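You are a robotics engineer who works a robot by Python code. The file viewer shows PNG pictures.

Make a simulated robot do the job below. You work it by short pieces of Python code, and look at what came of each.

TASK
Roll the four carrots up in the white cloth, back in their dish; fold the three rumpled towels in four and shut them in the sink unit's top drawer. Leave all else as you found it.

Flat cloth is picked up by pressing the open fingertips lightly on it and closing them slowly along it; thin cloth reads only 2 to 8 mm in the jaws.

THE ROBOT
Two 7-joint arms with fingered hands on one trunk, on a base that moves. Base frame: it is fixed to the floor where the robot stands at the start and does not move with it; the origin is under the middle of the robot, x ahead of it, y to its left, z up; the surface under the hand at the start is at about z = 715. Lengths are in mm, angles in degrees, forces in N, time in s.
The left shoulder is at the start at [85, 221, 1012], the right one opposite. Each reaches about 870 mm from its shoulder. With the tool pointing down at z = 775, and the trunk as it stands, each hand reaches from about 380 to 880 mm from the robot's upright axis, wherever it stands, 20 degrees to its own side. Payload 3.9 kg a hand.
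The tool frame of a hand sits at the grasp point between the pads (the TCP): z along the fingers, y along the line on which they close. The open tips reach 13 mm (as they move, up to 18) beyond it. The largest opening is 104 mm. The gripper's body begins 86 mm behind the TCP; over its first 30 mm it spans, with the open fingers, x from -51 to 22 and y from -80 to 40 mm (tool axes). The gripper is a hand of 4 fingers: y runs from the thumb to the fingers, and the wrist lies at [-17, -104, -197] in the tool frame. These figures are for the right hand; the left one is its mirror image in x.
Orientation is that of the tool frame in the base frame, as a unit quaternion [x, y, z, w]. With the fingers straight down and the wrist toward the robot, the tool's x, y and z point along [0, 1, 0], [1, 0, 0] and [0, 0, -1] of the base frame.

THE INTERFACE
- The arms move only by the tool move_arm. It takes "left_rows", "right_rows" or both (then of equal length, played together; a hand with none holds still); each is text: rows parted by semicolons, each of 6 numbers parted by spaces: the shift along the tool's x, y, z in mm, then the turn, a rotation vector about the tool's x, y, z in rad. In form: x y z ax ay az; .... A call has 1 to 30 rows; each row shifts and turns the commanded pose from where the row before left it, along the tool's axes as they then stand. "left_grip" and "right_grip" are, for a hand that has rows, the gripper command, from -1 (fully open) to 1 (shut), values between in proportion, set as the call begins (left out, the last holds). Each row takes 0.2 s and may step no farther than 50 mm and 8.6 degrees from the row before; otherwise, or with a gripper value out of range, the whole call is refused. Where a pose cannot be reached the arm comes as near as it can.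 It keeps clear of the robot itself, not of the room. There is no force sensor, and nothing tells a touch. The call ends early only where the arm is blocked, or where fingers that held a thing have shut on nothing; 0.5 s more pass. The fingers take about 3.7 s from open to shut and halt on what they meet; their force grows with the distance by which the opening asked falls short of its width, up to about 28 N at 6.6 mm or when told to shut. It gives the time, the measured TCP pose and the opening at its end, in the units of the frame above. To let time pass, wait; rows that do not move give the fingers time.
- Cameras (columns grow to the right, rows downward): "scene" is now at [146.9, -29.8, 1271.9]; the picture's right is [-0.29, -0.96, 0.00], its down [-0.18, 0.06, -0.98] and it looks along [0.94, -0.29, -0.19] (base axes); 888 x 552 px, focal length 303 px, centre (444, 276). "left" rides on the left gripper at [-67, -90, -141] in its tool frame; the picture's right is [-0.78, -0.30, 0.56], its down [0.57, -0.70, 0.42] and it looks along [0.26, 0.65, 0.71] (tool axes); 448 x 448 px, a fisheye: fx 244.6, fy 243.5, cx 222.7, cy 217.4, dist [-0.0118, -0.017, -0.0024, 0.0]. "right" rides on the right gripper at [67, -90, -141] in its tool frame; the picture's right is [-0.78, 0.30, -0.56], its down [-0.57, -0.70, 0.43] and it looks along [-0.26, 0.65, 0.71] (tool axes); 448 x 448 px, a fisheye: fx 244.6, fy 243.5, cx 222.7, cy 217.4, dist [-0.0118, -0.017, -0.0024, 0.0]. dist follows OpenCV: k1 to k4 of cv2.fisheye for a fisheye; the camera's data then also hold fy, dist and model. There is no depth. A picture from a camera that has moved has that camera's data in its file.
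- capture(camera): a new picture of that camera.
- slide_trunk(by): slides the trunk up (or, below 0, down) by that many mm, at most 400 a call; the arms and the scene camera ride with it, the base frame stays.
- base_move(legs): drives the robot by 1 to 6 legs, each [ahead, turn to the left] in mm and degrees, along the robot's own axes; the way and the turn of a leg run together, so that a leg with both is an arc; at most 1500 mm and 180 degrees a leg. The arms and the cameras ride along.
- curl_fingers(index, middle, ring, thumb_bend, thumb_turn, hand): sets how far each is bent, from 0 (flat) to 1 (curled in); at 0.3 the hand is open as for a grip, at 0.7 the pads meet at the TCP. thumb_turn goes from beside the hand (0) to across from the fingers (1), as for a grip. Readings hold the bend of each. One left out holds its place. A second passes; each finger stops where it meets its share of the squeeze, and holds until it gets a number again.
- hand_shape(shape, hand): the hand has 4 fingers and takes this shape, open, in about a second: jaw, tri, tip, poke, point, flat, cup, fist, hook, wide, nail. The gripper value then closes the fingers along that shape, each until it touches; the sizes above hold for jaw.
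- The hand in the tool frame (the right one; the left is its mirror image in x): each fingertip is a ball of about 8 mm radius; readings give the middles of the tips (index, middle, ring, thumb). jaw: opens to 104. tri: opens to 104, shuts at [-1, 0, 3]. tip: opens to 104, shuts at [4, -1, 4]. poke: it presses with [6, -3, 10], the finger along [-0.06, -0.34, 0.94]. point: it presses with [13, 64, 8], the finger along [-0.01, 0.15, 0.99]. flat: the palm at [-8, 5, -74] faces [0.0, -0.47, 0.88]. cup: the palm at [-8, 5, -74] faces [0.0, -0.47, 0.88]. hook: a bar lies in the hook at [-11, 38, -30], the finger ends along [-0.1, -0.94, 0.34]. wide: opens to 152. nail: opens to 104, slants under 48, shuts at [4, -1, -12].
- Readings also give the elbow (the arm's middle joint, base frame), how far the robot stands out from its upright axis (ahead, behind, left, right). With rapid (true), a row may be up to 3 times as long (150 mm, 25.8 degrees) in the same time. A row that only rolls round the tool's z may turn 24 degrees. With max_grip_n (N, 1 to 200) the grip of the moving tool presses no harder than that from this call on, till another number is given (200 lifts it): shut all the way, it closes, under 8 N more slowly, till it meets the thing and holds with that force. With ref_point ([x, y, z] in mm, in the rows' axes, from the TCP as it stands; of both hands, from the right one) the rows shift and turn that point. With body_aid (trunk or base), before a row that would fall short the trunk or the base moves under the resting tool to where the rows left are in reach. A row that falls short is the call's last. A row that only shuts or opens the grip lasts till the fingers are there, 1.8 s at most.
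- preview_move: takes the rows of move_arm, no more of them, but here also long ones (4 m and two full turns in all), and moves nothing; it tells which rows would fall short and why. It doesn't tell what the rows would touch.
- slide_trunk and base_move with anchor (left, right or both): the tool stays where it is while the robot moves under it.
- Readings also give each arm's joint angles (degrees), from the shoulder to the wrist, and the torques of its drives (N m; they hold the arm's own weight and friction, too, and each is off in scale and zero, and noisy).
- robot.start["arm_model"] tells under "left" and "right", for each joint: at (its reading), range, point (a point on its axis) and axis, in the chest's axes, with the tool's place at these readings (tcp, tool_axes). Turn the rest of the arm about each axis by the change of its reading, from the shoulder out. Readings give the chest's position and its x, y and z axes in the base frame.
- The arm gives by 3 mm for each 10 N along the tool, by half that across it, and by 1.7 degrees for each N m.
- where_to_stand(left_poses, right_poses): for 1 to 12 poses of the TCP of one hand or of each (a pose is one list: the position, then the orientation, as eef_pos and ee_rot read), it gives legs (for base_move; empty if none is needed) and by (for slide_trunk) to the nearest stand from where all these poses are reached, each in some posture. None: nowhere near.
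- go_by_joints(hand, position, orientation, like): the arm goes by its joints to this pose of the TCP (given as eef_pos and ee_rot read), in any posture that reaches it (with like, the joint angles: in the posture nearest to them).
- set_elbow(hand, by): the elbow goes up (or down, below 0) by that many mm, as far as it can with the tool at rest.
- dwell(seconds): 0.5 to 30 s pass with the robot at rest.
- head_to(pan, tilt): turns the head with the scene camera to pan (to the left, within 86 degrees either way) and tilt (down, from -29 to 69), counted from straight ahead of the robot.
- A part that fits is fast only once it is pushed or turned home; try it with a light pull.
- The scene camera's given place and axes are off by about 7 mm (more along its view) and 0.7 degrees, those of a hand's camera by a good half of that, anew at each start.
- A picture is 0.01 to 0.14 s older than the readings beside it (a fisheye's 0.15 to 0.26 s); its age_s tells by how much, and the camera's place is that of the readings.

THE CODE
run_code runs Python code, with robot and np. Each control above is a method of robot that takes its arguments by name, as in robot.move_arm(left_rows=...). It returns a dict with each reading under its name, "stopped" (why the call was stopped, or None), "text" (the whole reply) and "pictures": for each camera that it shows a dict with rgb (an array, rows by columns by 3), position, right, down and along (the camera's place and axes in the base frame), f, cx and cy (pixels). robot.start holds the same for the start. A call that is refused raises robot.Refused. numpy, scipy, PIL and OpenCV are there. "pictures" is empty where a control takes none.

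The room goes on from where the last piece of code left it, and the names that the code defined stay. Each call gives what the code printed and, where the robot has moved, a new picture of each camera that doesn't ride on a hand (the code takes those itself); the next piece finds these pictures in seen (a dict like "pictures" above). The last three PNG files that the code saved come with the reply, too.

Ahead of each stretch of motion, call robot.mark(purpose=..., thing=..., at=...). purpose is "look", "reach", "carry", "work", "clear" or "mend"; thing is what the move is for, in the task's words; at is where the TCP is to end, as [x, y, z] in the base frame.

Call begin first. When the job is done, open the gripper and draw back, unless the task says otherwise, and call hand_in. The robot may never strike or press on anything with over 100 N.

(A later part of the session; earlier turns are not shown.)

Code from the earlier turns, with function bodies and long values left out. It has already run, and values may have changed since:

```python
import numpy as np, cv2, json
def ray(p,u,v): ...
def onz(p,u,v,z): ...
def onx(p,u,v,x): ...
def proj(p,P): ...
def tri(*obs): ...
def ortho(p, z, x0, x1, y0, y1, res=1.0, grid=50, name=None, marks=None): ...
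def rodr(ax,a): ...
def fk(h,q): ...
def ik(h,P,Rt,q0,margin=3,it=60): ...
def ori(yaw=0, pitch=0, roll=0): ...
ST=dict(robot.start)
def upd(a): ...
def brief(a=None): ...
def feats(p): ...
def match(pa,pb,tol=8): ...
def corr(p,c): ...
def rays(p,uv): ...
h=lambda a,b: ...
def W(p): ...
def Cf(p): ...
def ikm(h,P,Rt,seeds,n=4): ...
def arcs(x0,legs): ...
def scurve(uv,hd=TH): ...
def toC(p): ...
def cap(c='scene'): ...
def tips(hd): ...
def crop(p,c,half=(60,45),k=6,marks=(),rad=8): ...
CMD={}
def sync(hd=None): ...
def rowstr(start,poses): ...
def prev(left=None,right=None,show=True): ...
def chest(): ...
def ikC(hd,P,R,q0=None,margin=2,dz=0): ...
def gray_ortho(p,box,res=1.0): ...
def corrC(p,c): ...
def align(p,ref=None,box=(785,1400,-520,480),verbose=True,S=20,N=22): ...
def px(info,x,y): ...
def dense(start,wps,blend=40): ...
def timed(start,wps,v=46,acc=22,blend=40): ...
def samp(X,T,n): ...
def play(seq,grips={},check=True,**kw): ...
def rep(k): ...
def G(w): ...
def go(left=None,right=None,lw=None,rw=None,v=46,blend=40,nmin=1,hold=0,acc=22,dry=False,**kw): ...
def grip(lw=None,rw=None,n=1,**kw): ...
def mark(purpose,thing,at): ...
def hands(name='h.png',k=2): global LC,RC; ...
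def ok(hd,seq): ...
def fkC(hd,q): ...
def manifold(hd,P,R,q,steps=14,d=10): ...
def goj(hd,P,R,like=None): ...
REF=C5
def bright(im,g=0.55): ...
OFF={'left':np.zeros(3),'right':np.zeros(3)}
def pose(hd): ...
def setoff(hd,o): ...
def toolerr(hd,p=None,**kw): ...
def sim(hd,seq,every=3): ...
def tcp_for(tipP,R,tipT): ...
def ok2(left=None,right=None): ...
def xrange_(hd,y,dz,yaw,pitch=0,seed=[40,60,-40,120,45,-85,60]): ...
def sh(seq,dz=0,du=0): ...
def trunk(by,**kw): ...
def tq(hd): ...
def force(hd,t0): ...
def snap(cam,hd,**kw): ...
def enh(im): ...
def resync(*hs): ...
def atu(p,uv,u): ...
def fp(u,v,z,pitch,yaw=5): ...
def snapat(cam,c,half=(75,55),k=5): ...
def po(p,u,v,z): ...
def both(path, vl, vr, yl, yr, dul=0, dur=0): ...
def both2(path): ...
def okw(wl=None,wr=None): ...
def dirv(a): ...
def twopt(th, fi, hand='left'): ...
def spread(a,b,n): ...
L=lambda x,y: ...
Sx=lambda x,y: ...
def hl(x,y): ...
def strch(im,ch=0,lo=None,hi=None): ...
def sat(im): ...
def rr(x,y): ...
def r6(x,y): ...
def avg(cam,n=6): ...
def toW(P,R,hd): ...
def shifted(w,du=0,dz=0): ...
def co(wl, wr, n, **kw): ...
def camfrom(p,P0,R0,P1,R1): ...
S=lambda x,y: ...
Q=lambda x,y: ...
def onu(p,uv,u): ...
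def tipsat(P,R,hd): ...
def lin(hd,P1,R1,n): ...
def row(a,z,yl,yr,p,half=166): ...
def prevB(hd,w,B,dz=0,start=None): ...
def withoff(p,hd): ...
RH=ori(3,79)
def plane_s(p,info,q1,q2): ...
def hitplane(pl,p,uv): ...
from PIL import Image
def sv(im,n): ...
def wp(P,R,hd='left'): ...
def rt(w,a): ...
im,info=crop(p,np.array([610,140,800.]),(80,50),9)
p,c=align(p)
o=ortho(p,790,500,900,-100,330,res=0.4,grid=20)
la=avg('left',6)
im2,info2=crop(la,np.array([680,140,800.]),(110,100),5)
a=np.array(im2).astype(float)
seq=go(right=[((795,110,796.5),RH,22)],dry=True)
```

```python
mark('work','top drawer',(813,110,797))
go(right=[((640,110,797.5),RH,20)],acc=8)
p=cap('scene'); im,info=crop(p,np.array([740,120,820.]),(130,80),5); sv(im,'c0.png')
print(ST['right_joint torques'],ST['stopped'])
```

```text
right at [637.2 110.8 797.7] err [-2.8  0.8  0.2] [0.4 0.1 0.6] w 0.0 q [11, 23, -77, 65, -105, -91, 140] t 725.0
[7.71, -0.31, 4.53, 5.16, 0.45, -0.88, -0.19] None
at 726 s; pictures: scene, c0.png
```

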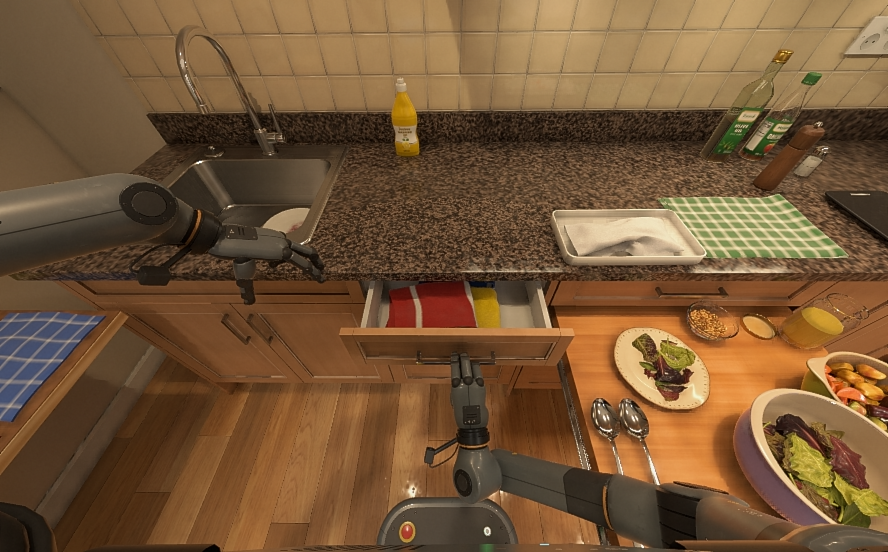

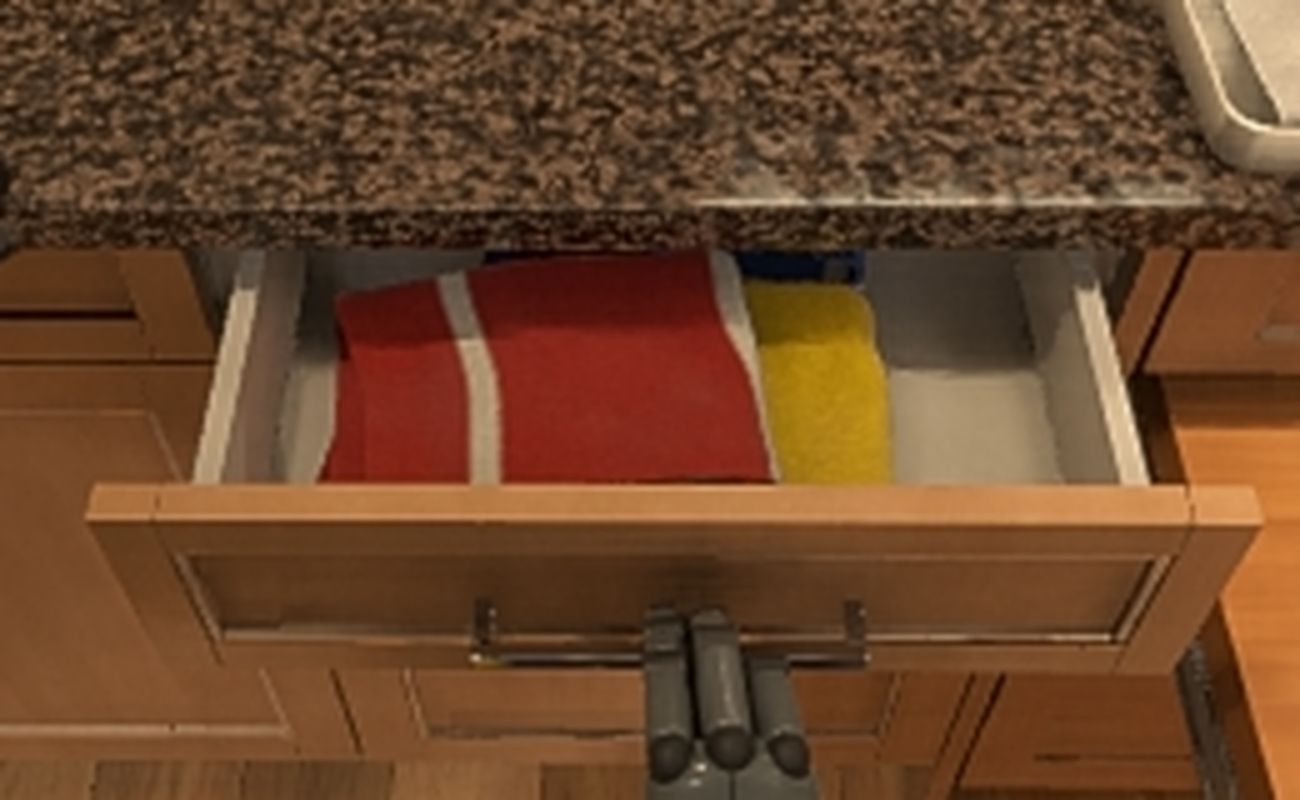

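```python
go(right=[((780,110,797),RH,20),((811,110,796.5),RH,6)],acc=8,blend=10)
print(ST['right_joint torques'],ST['stopped'],pose('right')[0]-CMD['right'][0])
hands('h.png',2)
p=avg('scene',4); p,c=align(p); im,info=crop(p,np.array([815,120,820.]),(140,50),5); sv(im,'c0.png')
```

```text
right at [812.7 110.1 796.7] err [1.7 0.1 0.2] [0.2 0.  0.3] w 0.0 q [28, 10, -70, 34, -101, -80, 156] t 732.9
[11.04, -1.61, 1.99, 3.68, -0.25, -1.04, 0.05] None [1.7  0.12 0.2 ]
n 351 med 0.04 c [-0.01  0.01  0.   -1.04  0.   -0.06]
at 737 s; pictures: scene, h.png, c0.png
```

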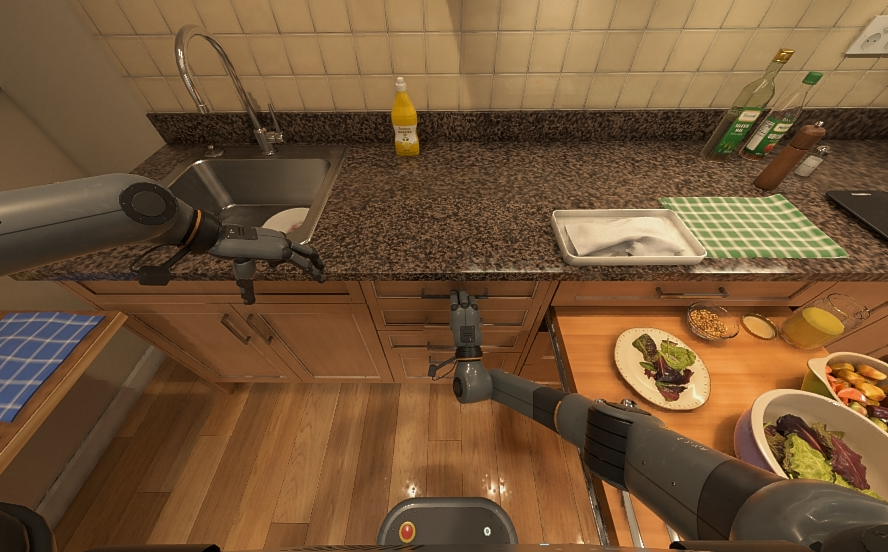

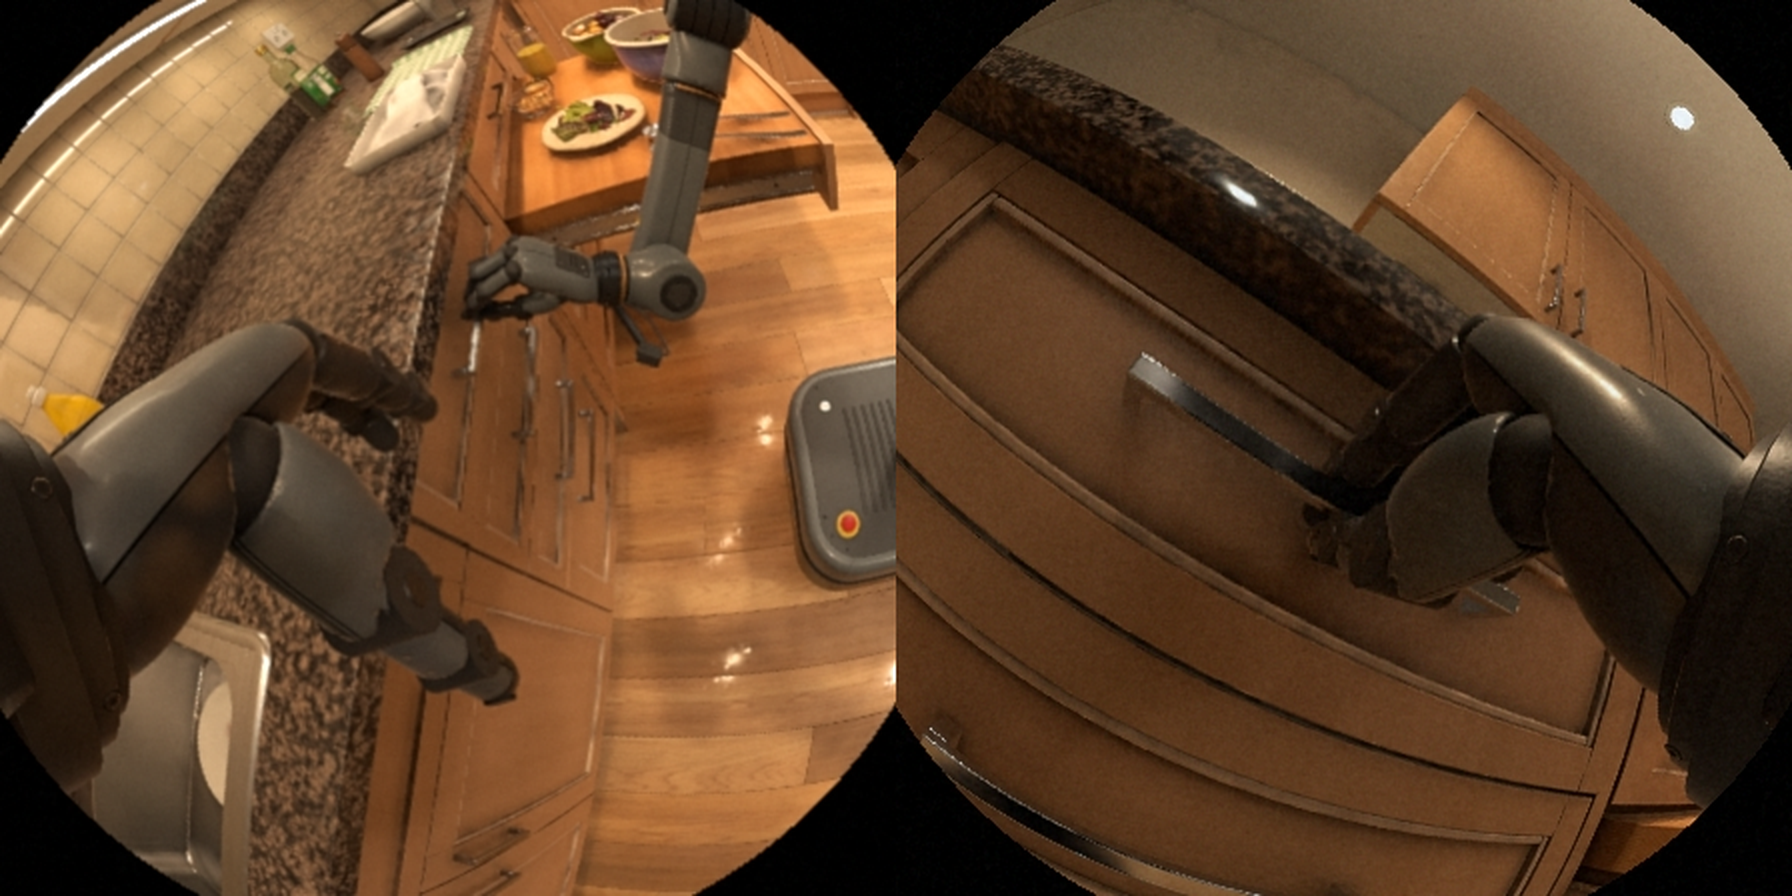

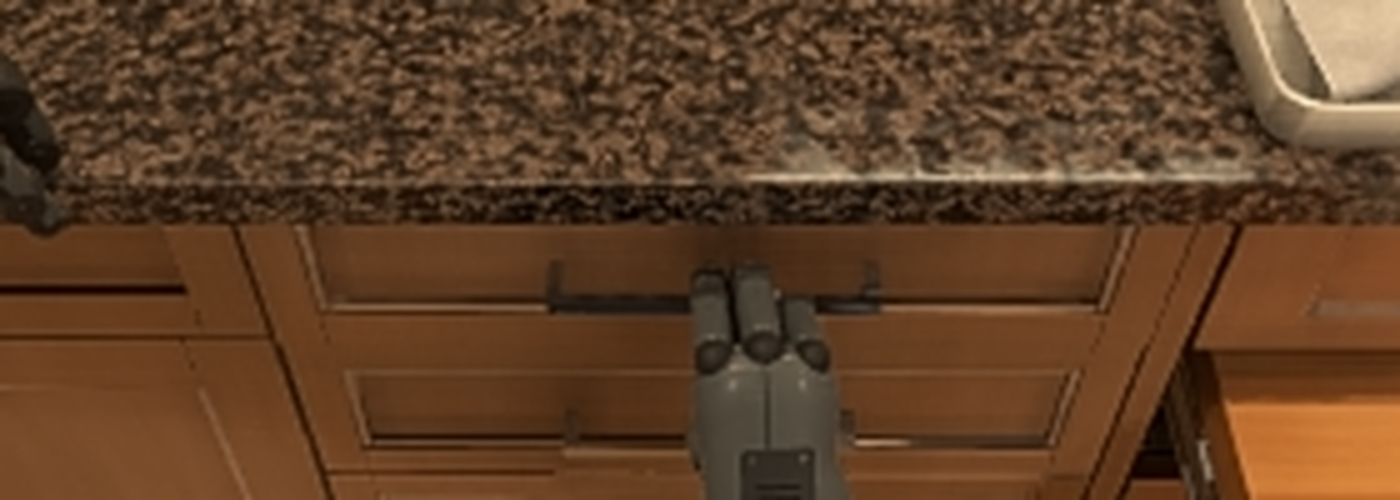

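```python
go(right=[((816,110,796.5),RH,2)])
print(ST['right_joint torques'],ST['stopped'],pose('right')[0])
print(okw(wr=[((760,110,796),RH),((700,60,830),RH)]))
for e in [((640,40,900),ori(5,60)),((620,0,960),ori(10,45)),((660,60,850),ori(3,72))]:
    print(okw(wr=[((745,110,797),RH),e]))
```

```text
right at [816.1 110.  796.5] err [0.1 0.  0. ] [ 0.3 -0.   0.3] w 0.0 q [29, 10, -70, 33, -100, -80, 157] t 739.6
[11.93, -1.26, 2.23, 3.35, -0.04, -0.93, 0.04] None [816.13 110.05 796.5 ]
OK
OK
OK
OK
at 741 s; pictures: scene
```

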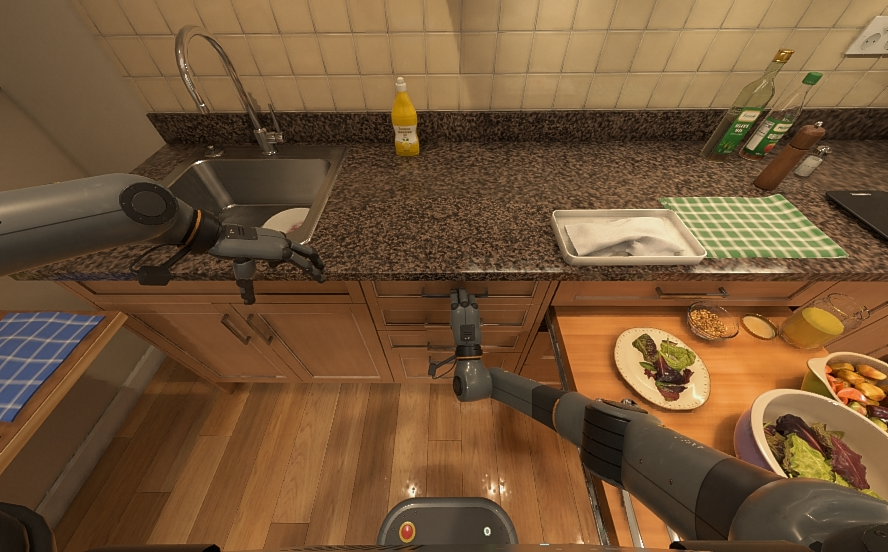

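```python
R0=cap('right')
go(right=[((821,110,796.5),RH,2)])
print(ST['right_joint torques'],ST['stopped'],pose('right')[0], tips('right'))
hands('h.png',2)
```

```text
right at [817.4 110.  796.7] err [-3.6 -0.   0.2] [ 0.3 -0.2  0.3] w 0.0 q [29, 9, -70, 32, -101, -80, 157] t 744.8
[14.52, -0.91, 3.61, 3.37, 0.43, -0.64, 0.03] None [817.44 109.97 796.7 ] [[820.62 116.75 800.54]
 [817.95  99.49 795.03]
 [755.21  76.85 803.9 ]
 [819.03 109.69 792.12]]
at 746 s; pictures: scene, h.png
```

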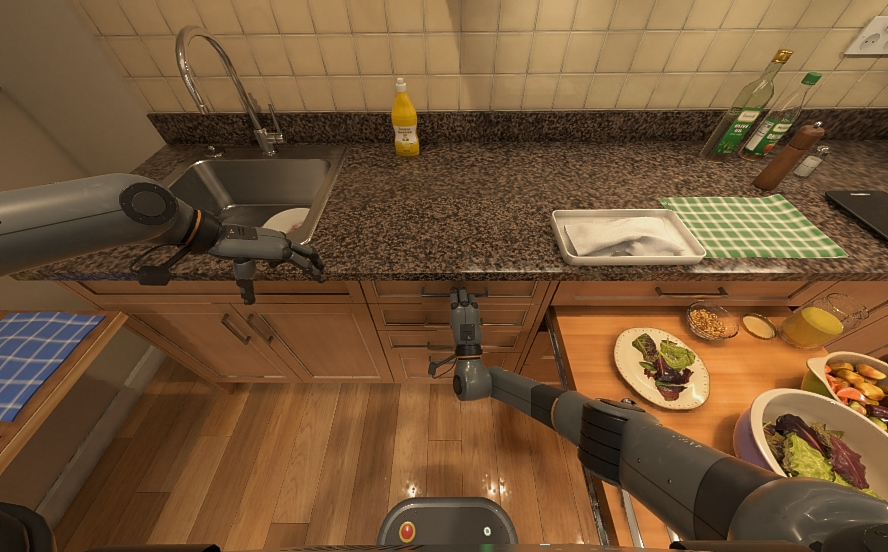

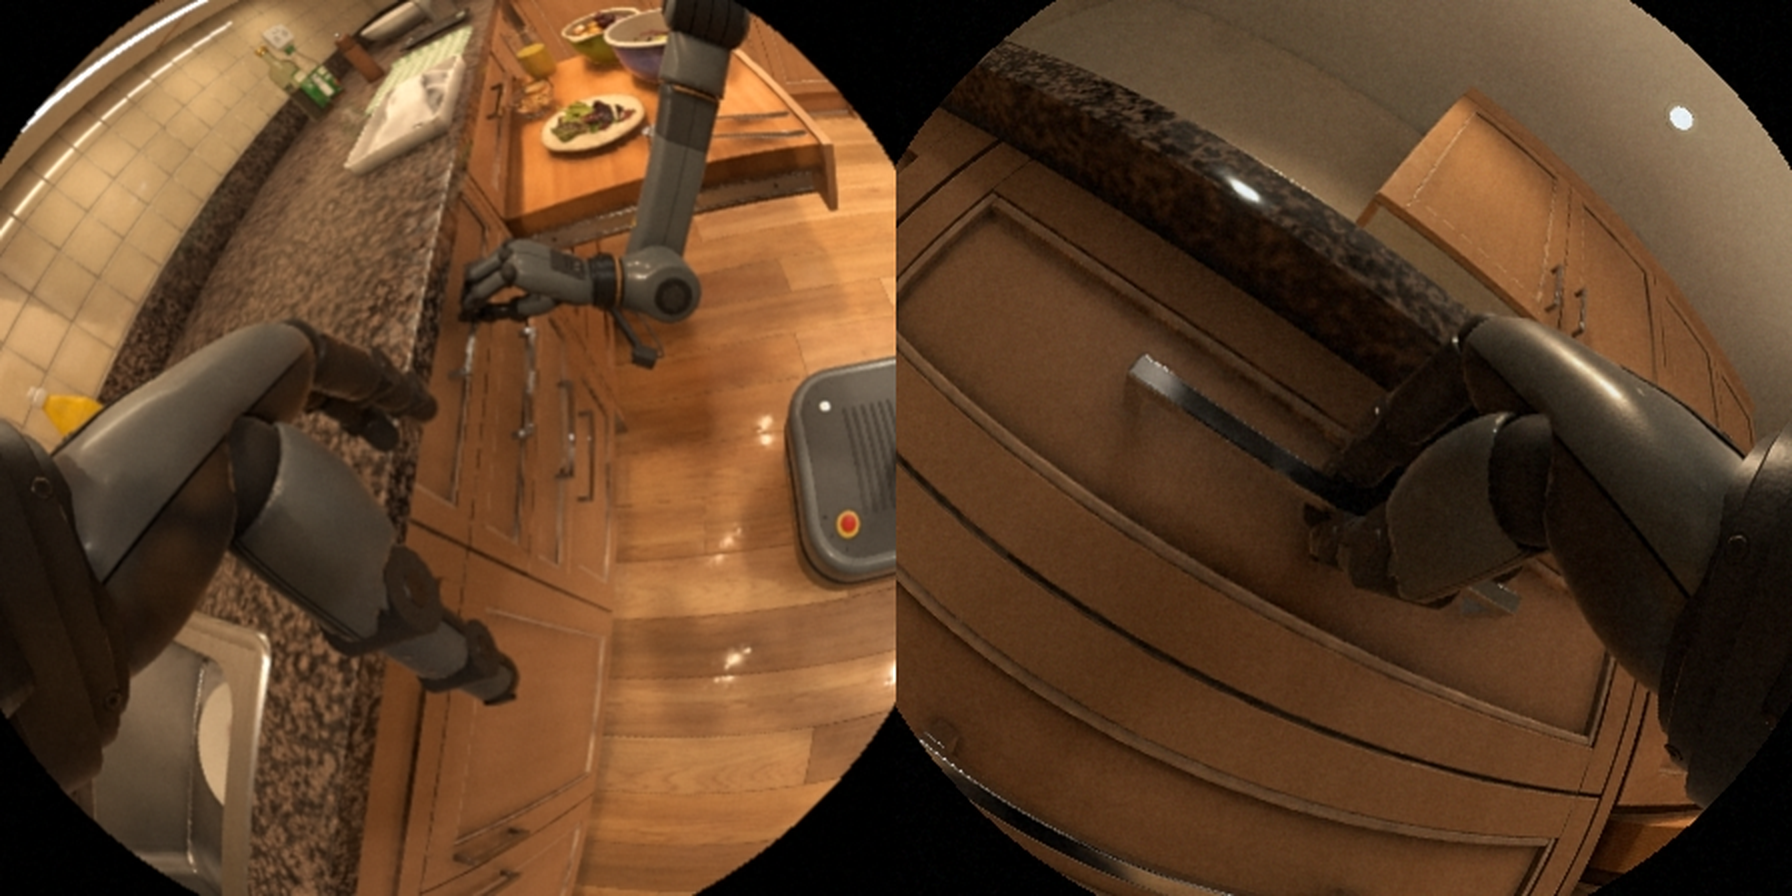

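```python
mark('clear','top drawer',(650,60,850))
go(right=[((814,110,796.5),RH,3)],rw=40,nmin=3,hold=5)
print(ST['right_grip_width'],tips('right'),ST['right_bend'])
hands('h.png',2)
```

```text
right at [811.9 110.  796.8] err [-2.1  0.   0.3] [ 0.1 -0.1  0.3] w 40.7 q [28, 10, -70, 34, -101, -81, 156] t 748.4
40.7 [[820.81 119.61 823.62]
 [821.69  99.83 822.2 ]
 [758.62  77.21 799.41]
 [808.19 108.89 768.2 ]] [0.55, 0.55, 0.95, 0.53, 1.0]
at 750 s; pictures: scene, h.png
```

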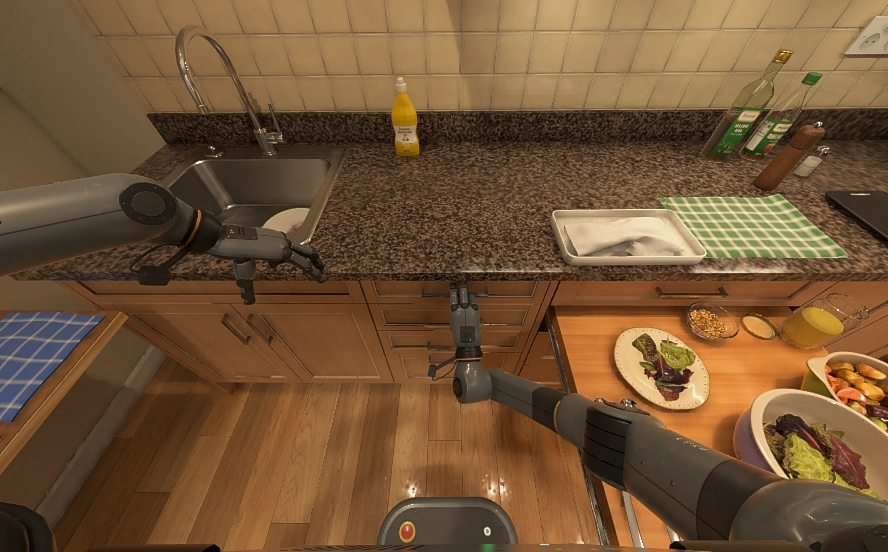

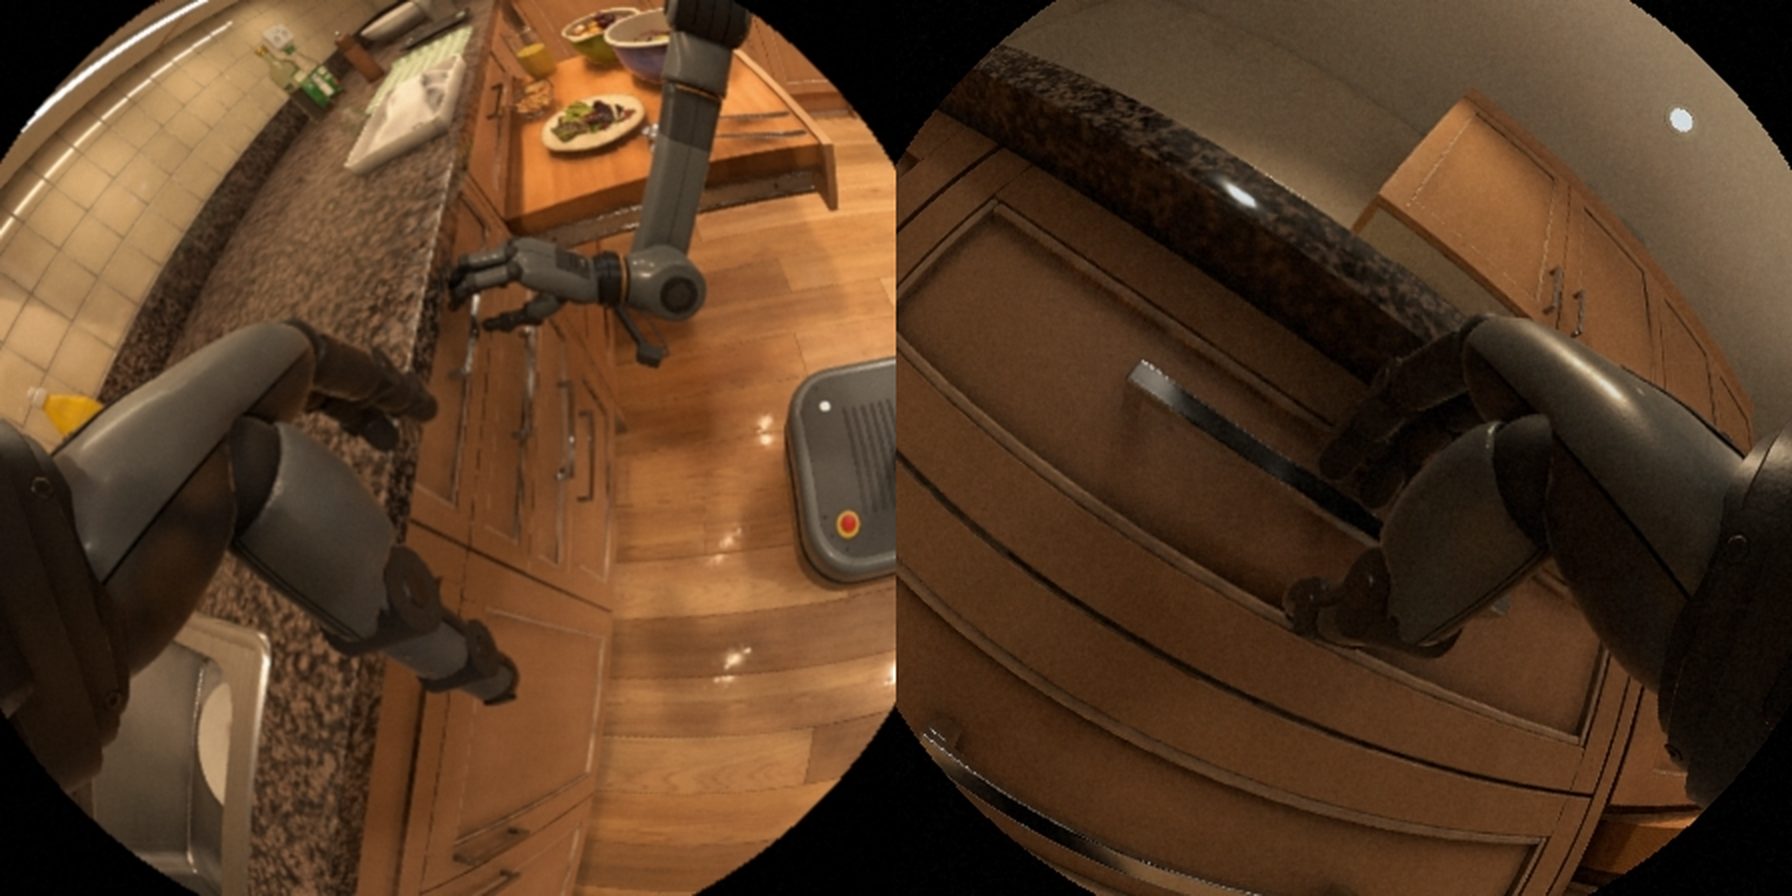

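```python
go(right=[((745,110,798),RH,16)],rw=40)
go(right=[((600,110,800),RH,22)],rw=104,nmin=10)
print(ST['right_grip_width'],ST['left_grip_width'],ST['stopped'])
hands('h.png',2)
p=avg('scene',6); p,c=align(p); im,info=crop(p,np.array([815,120,820.]),(140,50),5); sv(im,'c0.png')
im,info=crop(p,np.array([890,-285,930.]),(90,45),8); sv(im,'c1.png')
```

```text
right at [744.  109.9 798. ] err [-1.  -0.1  0. ] [0.2 0.2 0.2] w 40.9 q [20, 17, -72, 51, -102, -84, 148] t 753.3
right at [598.8 109.8 800.1] err [-1.2 -0.2  0.1] [0.2 0.2 0.2] w 103.5 q [7, 24, -79, 69, -107, -93, 137] t 756.2
103.5 94.1 None
n 347 med 0.04 c [-0.01  0.    0.   -1.1  -0.05 -0.04]
at 761 s; pictures: scene, h.png, c0.png, c1.png
```

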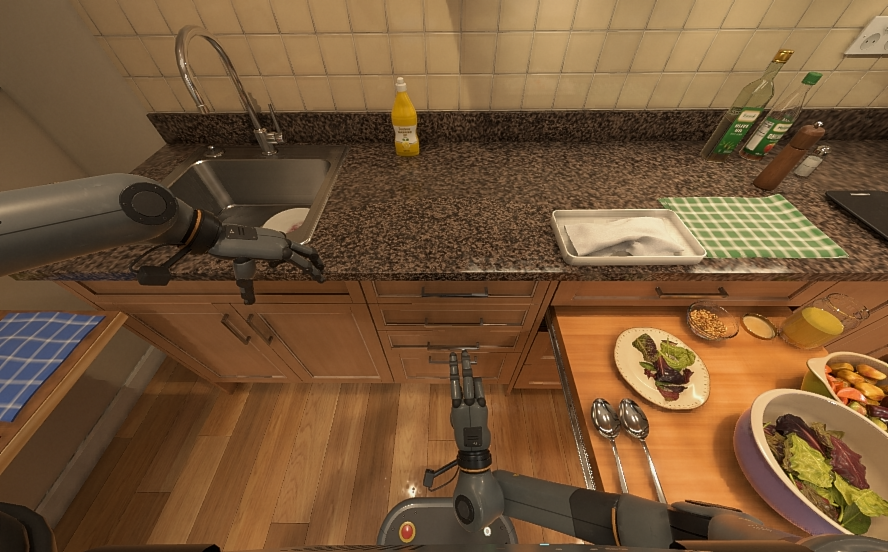

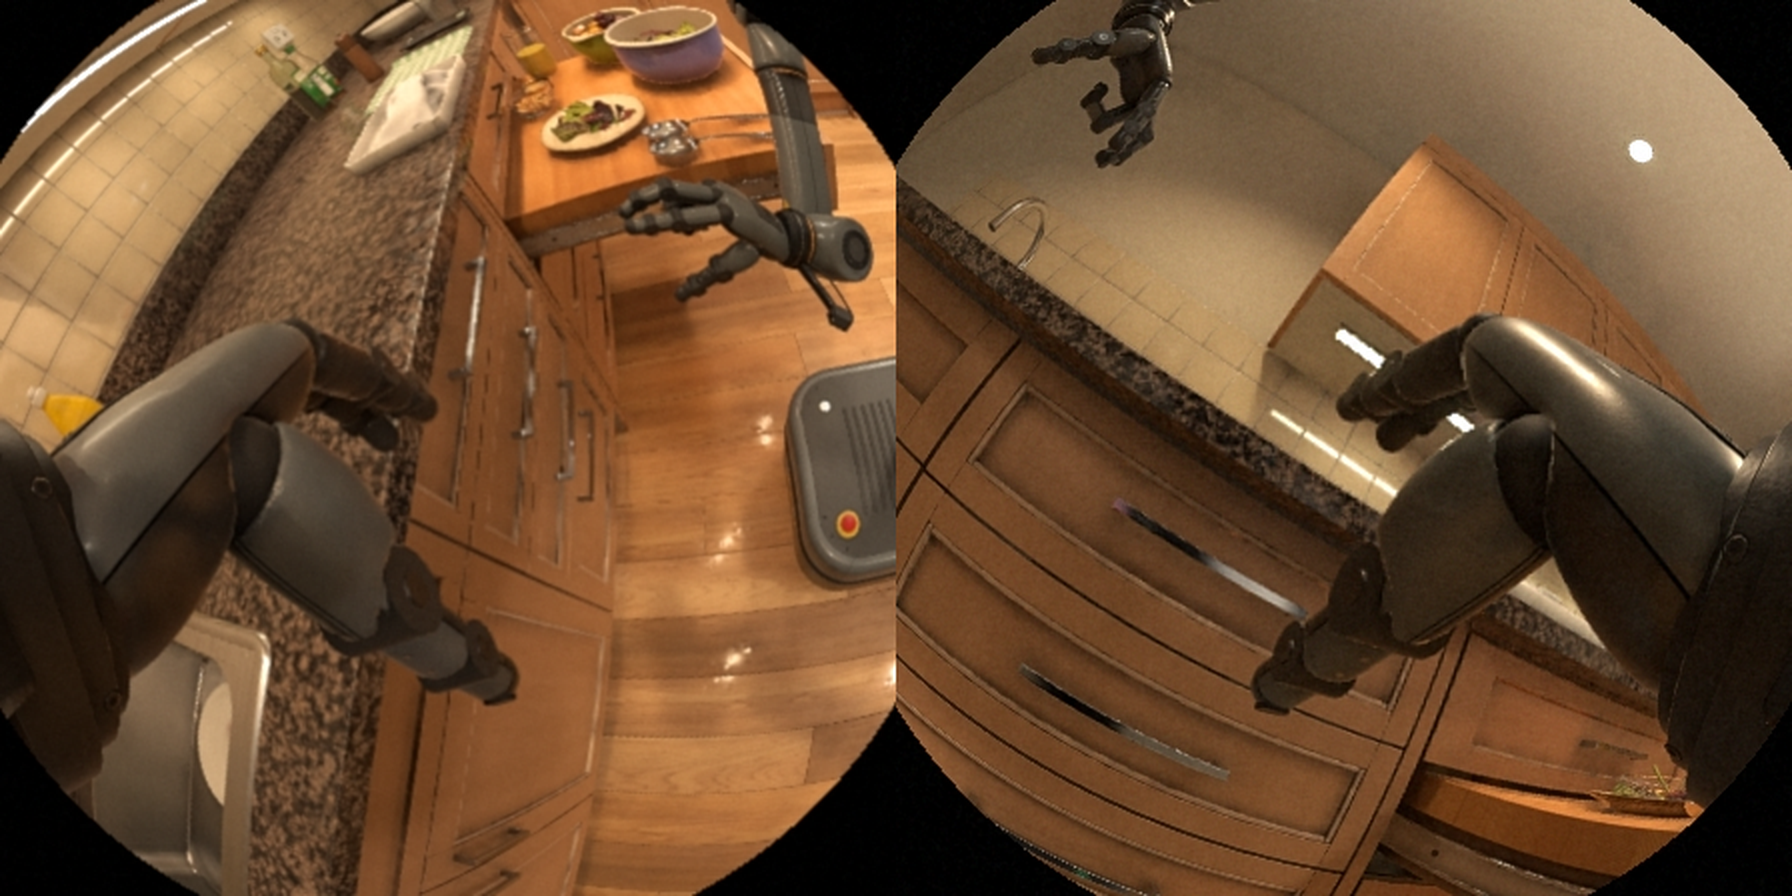

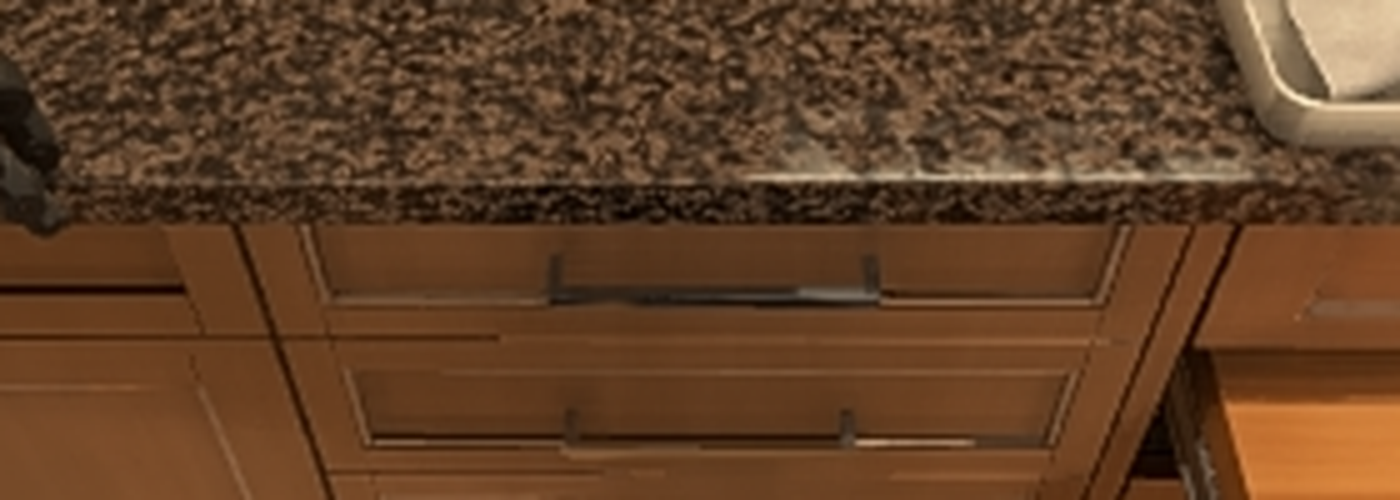

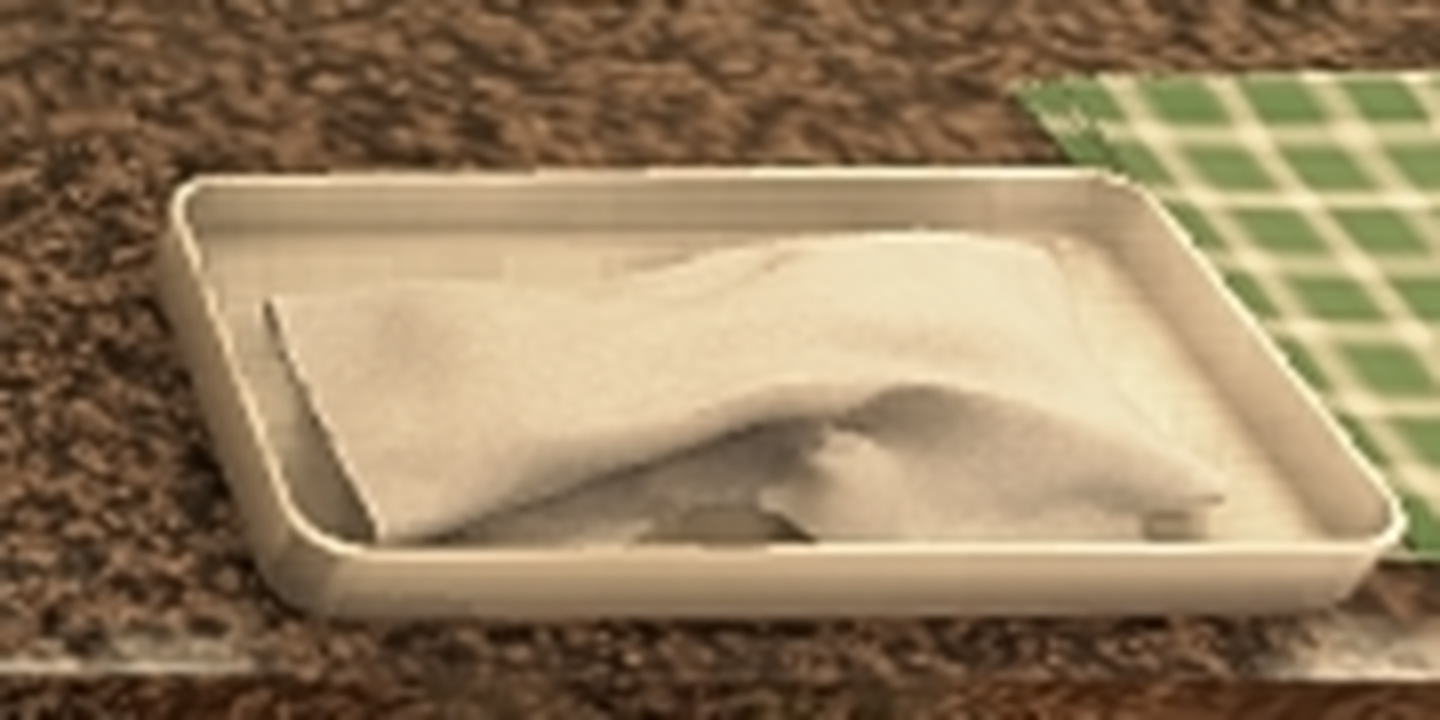

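```python
s0=robot.start['pictures']['scene']
Image.fromarray(s0['rgb']).resize((1332,828),Image.LANCZOS).save('s0.png')
a=np.array(ortho(REF,909,760,1400,-1100,900,res=1.4,grid=200)); b=np.array(ortho(p,909,760,1400,-1100,900,res=1.4,grid=200))
sv(np.vstack([a,b]),'cmp.png')
```

```text
at 761 s; pictures: s0.png, cmp.png
```

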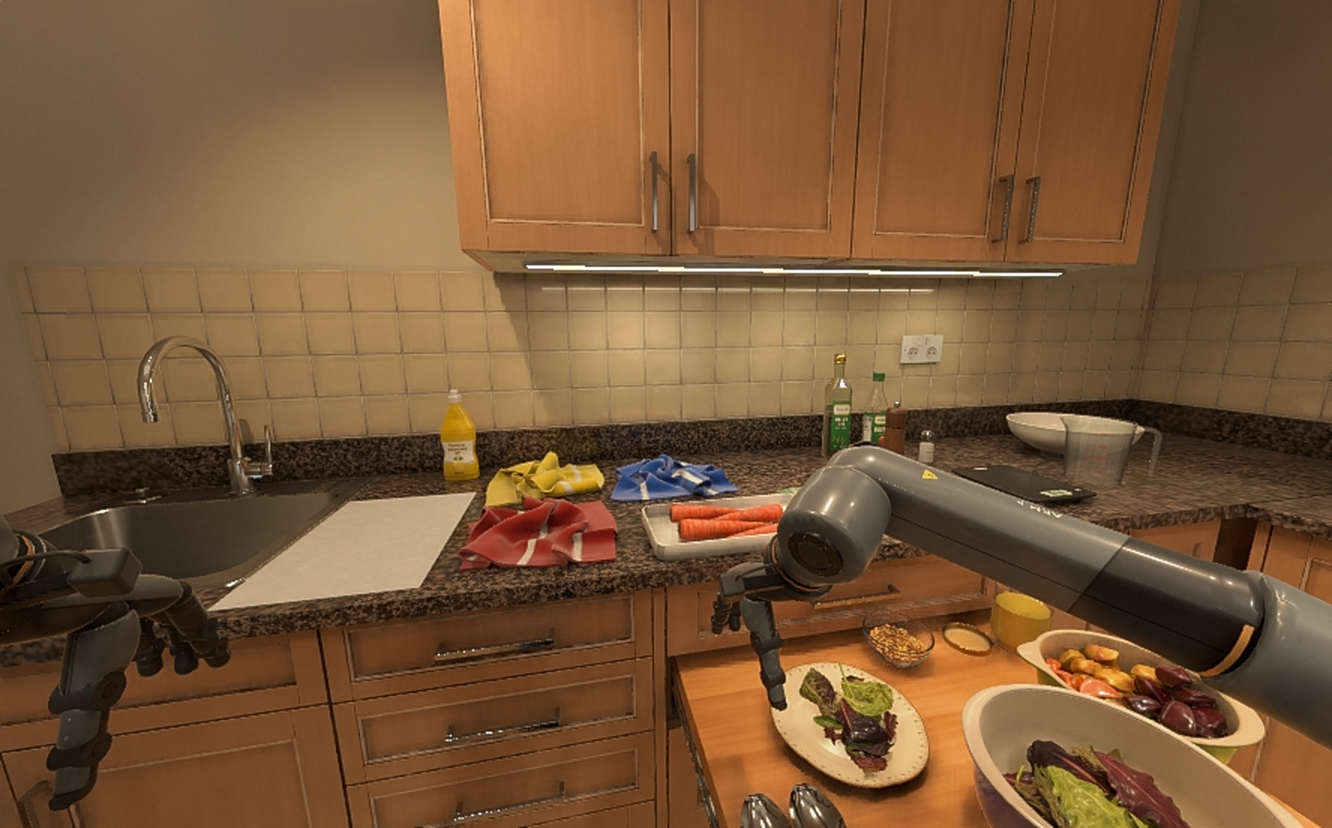

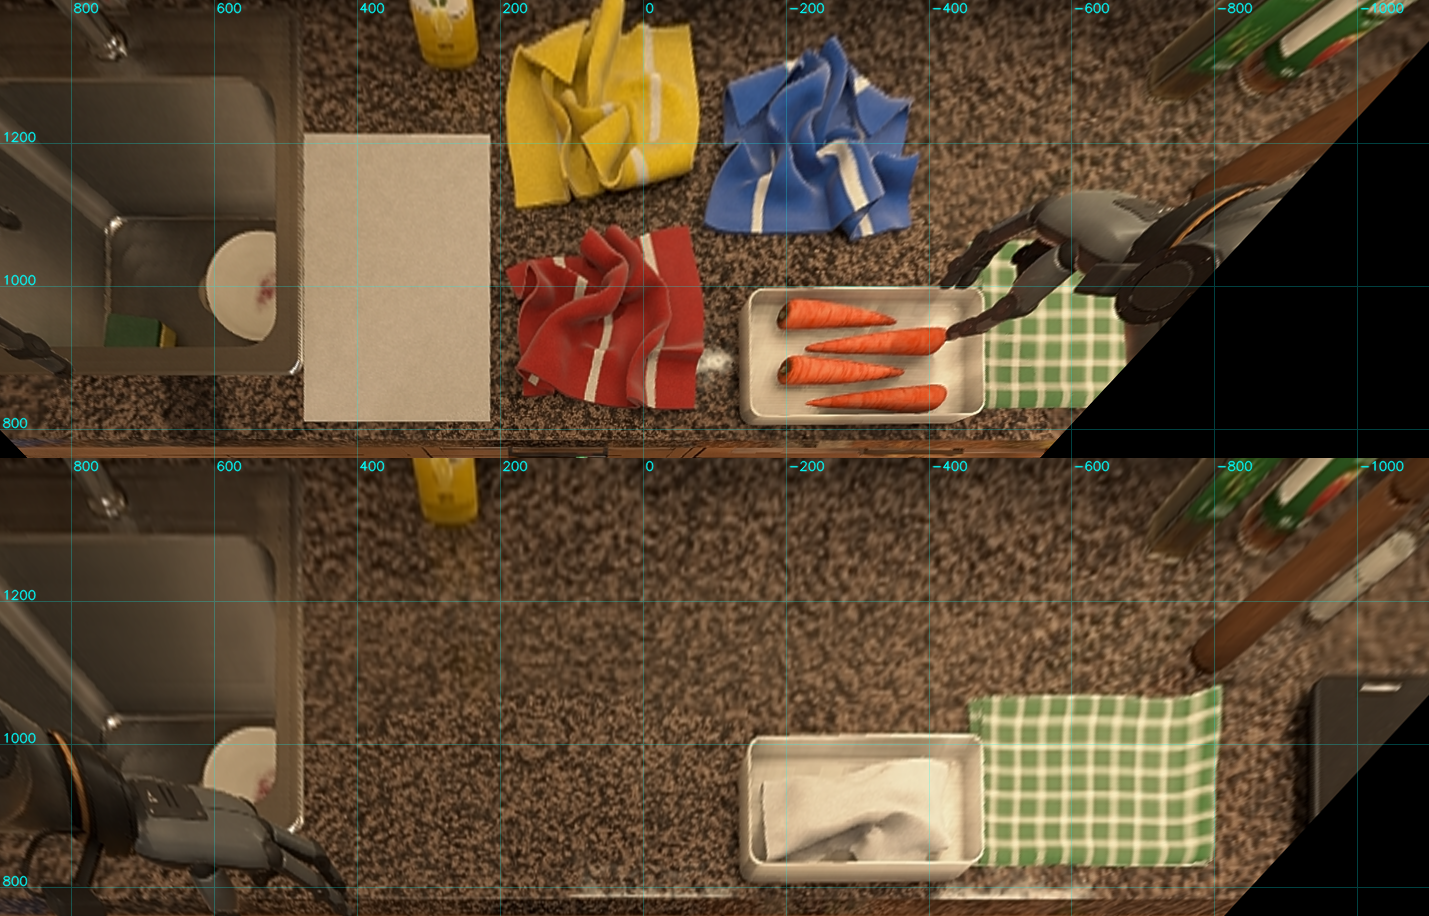

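Request:
hand_in()

```text
Handed in.
```

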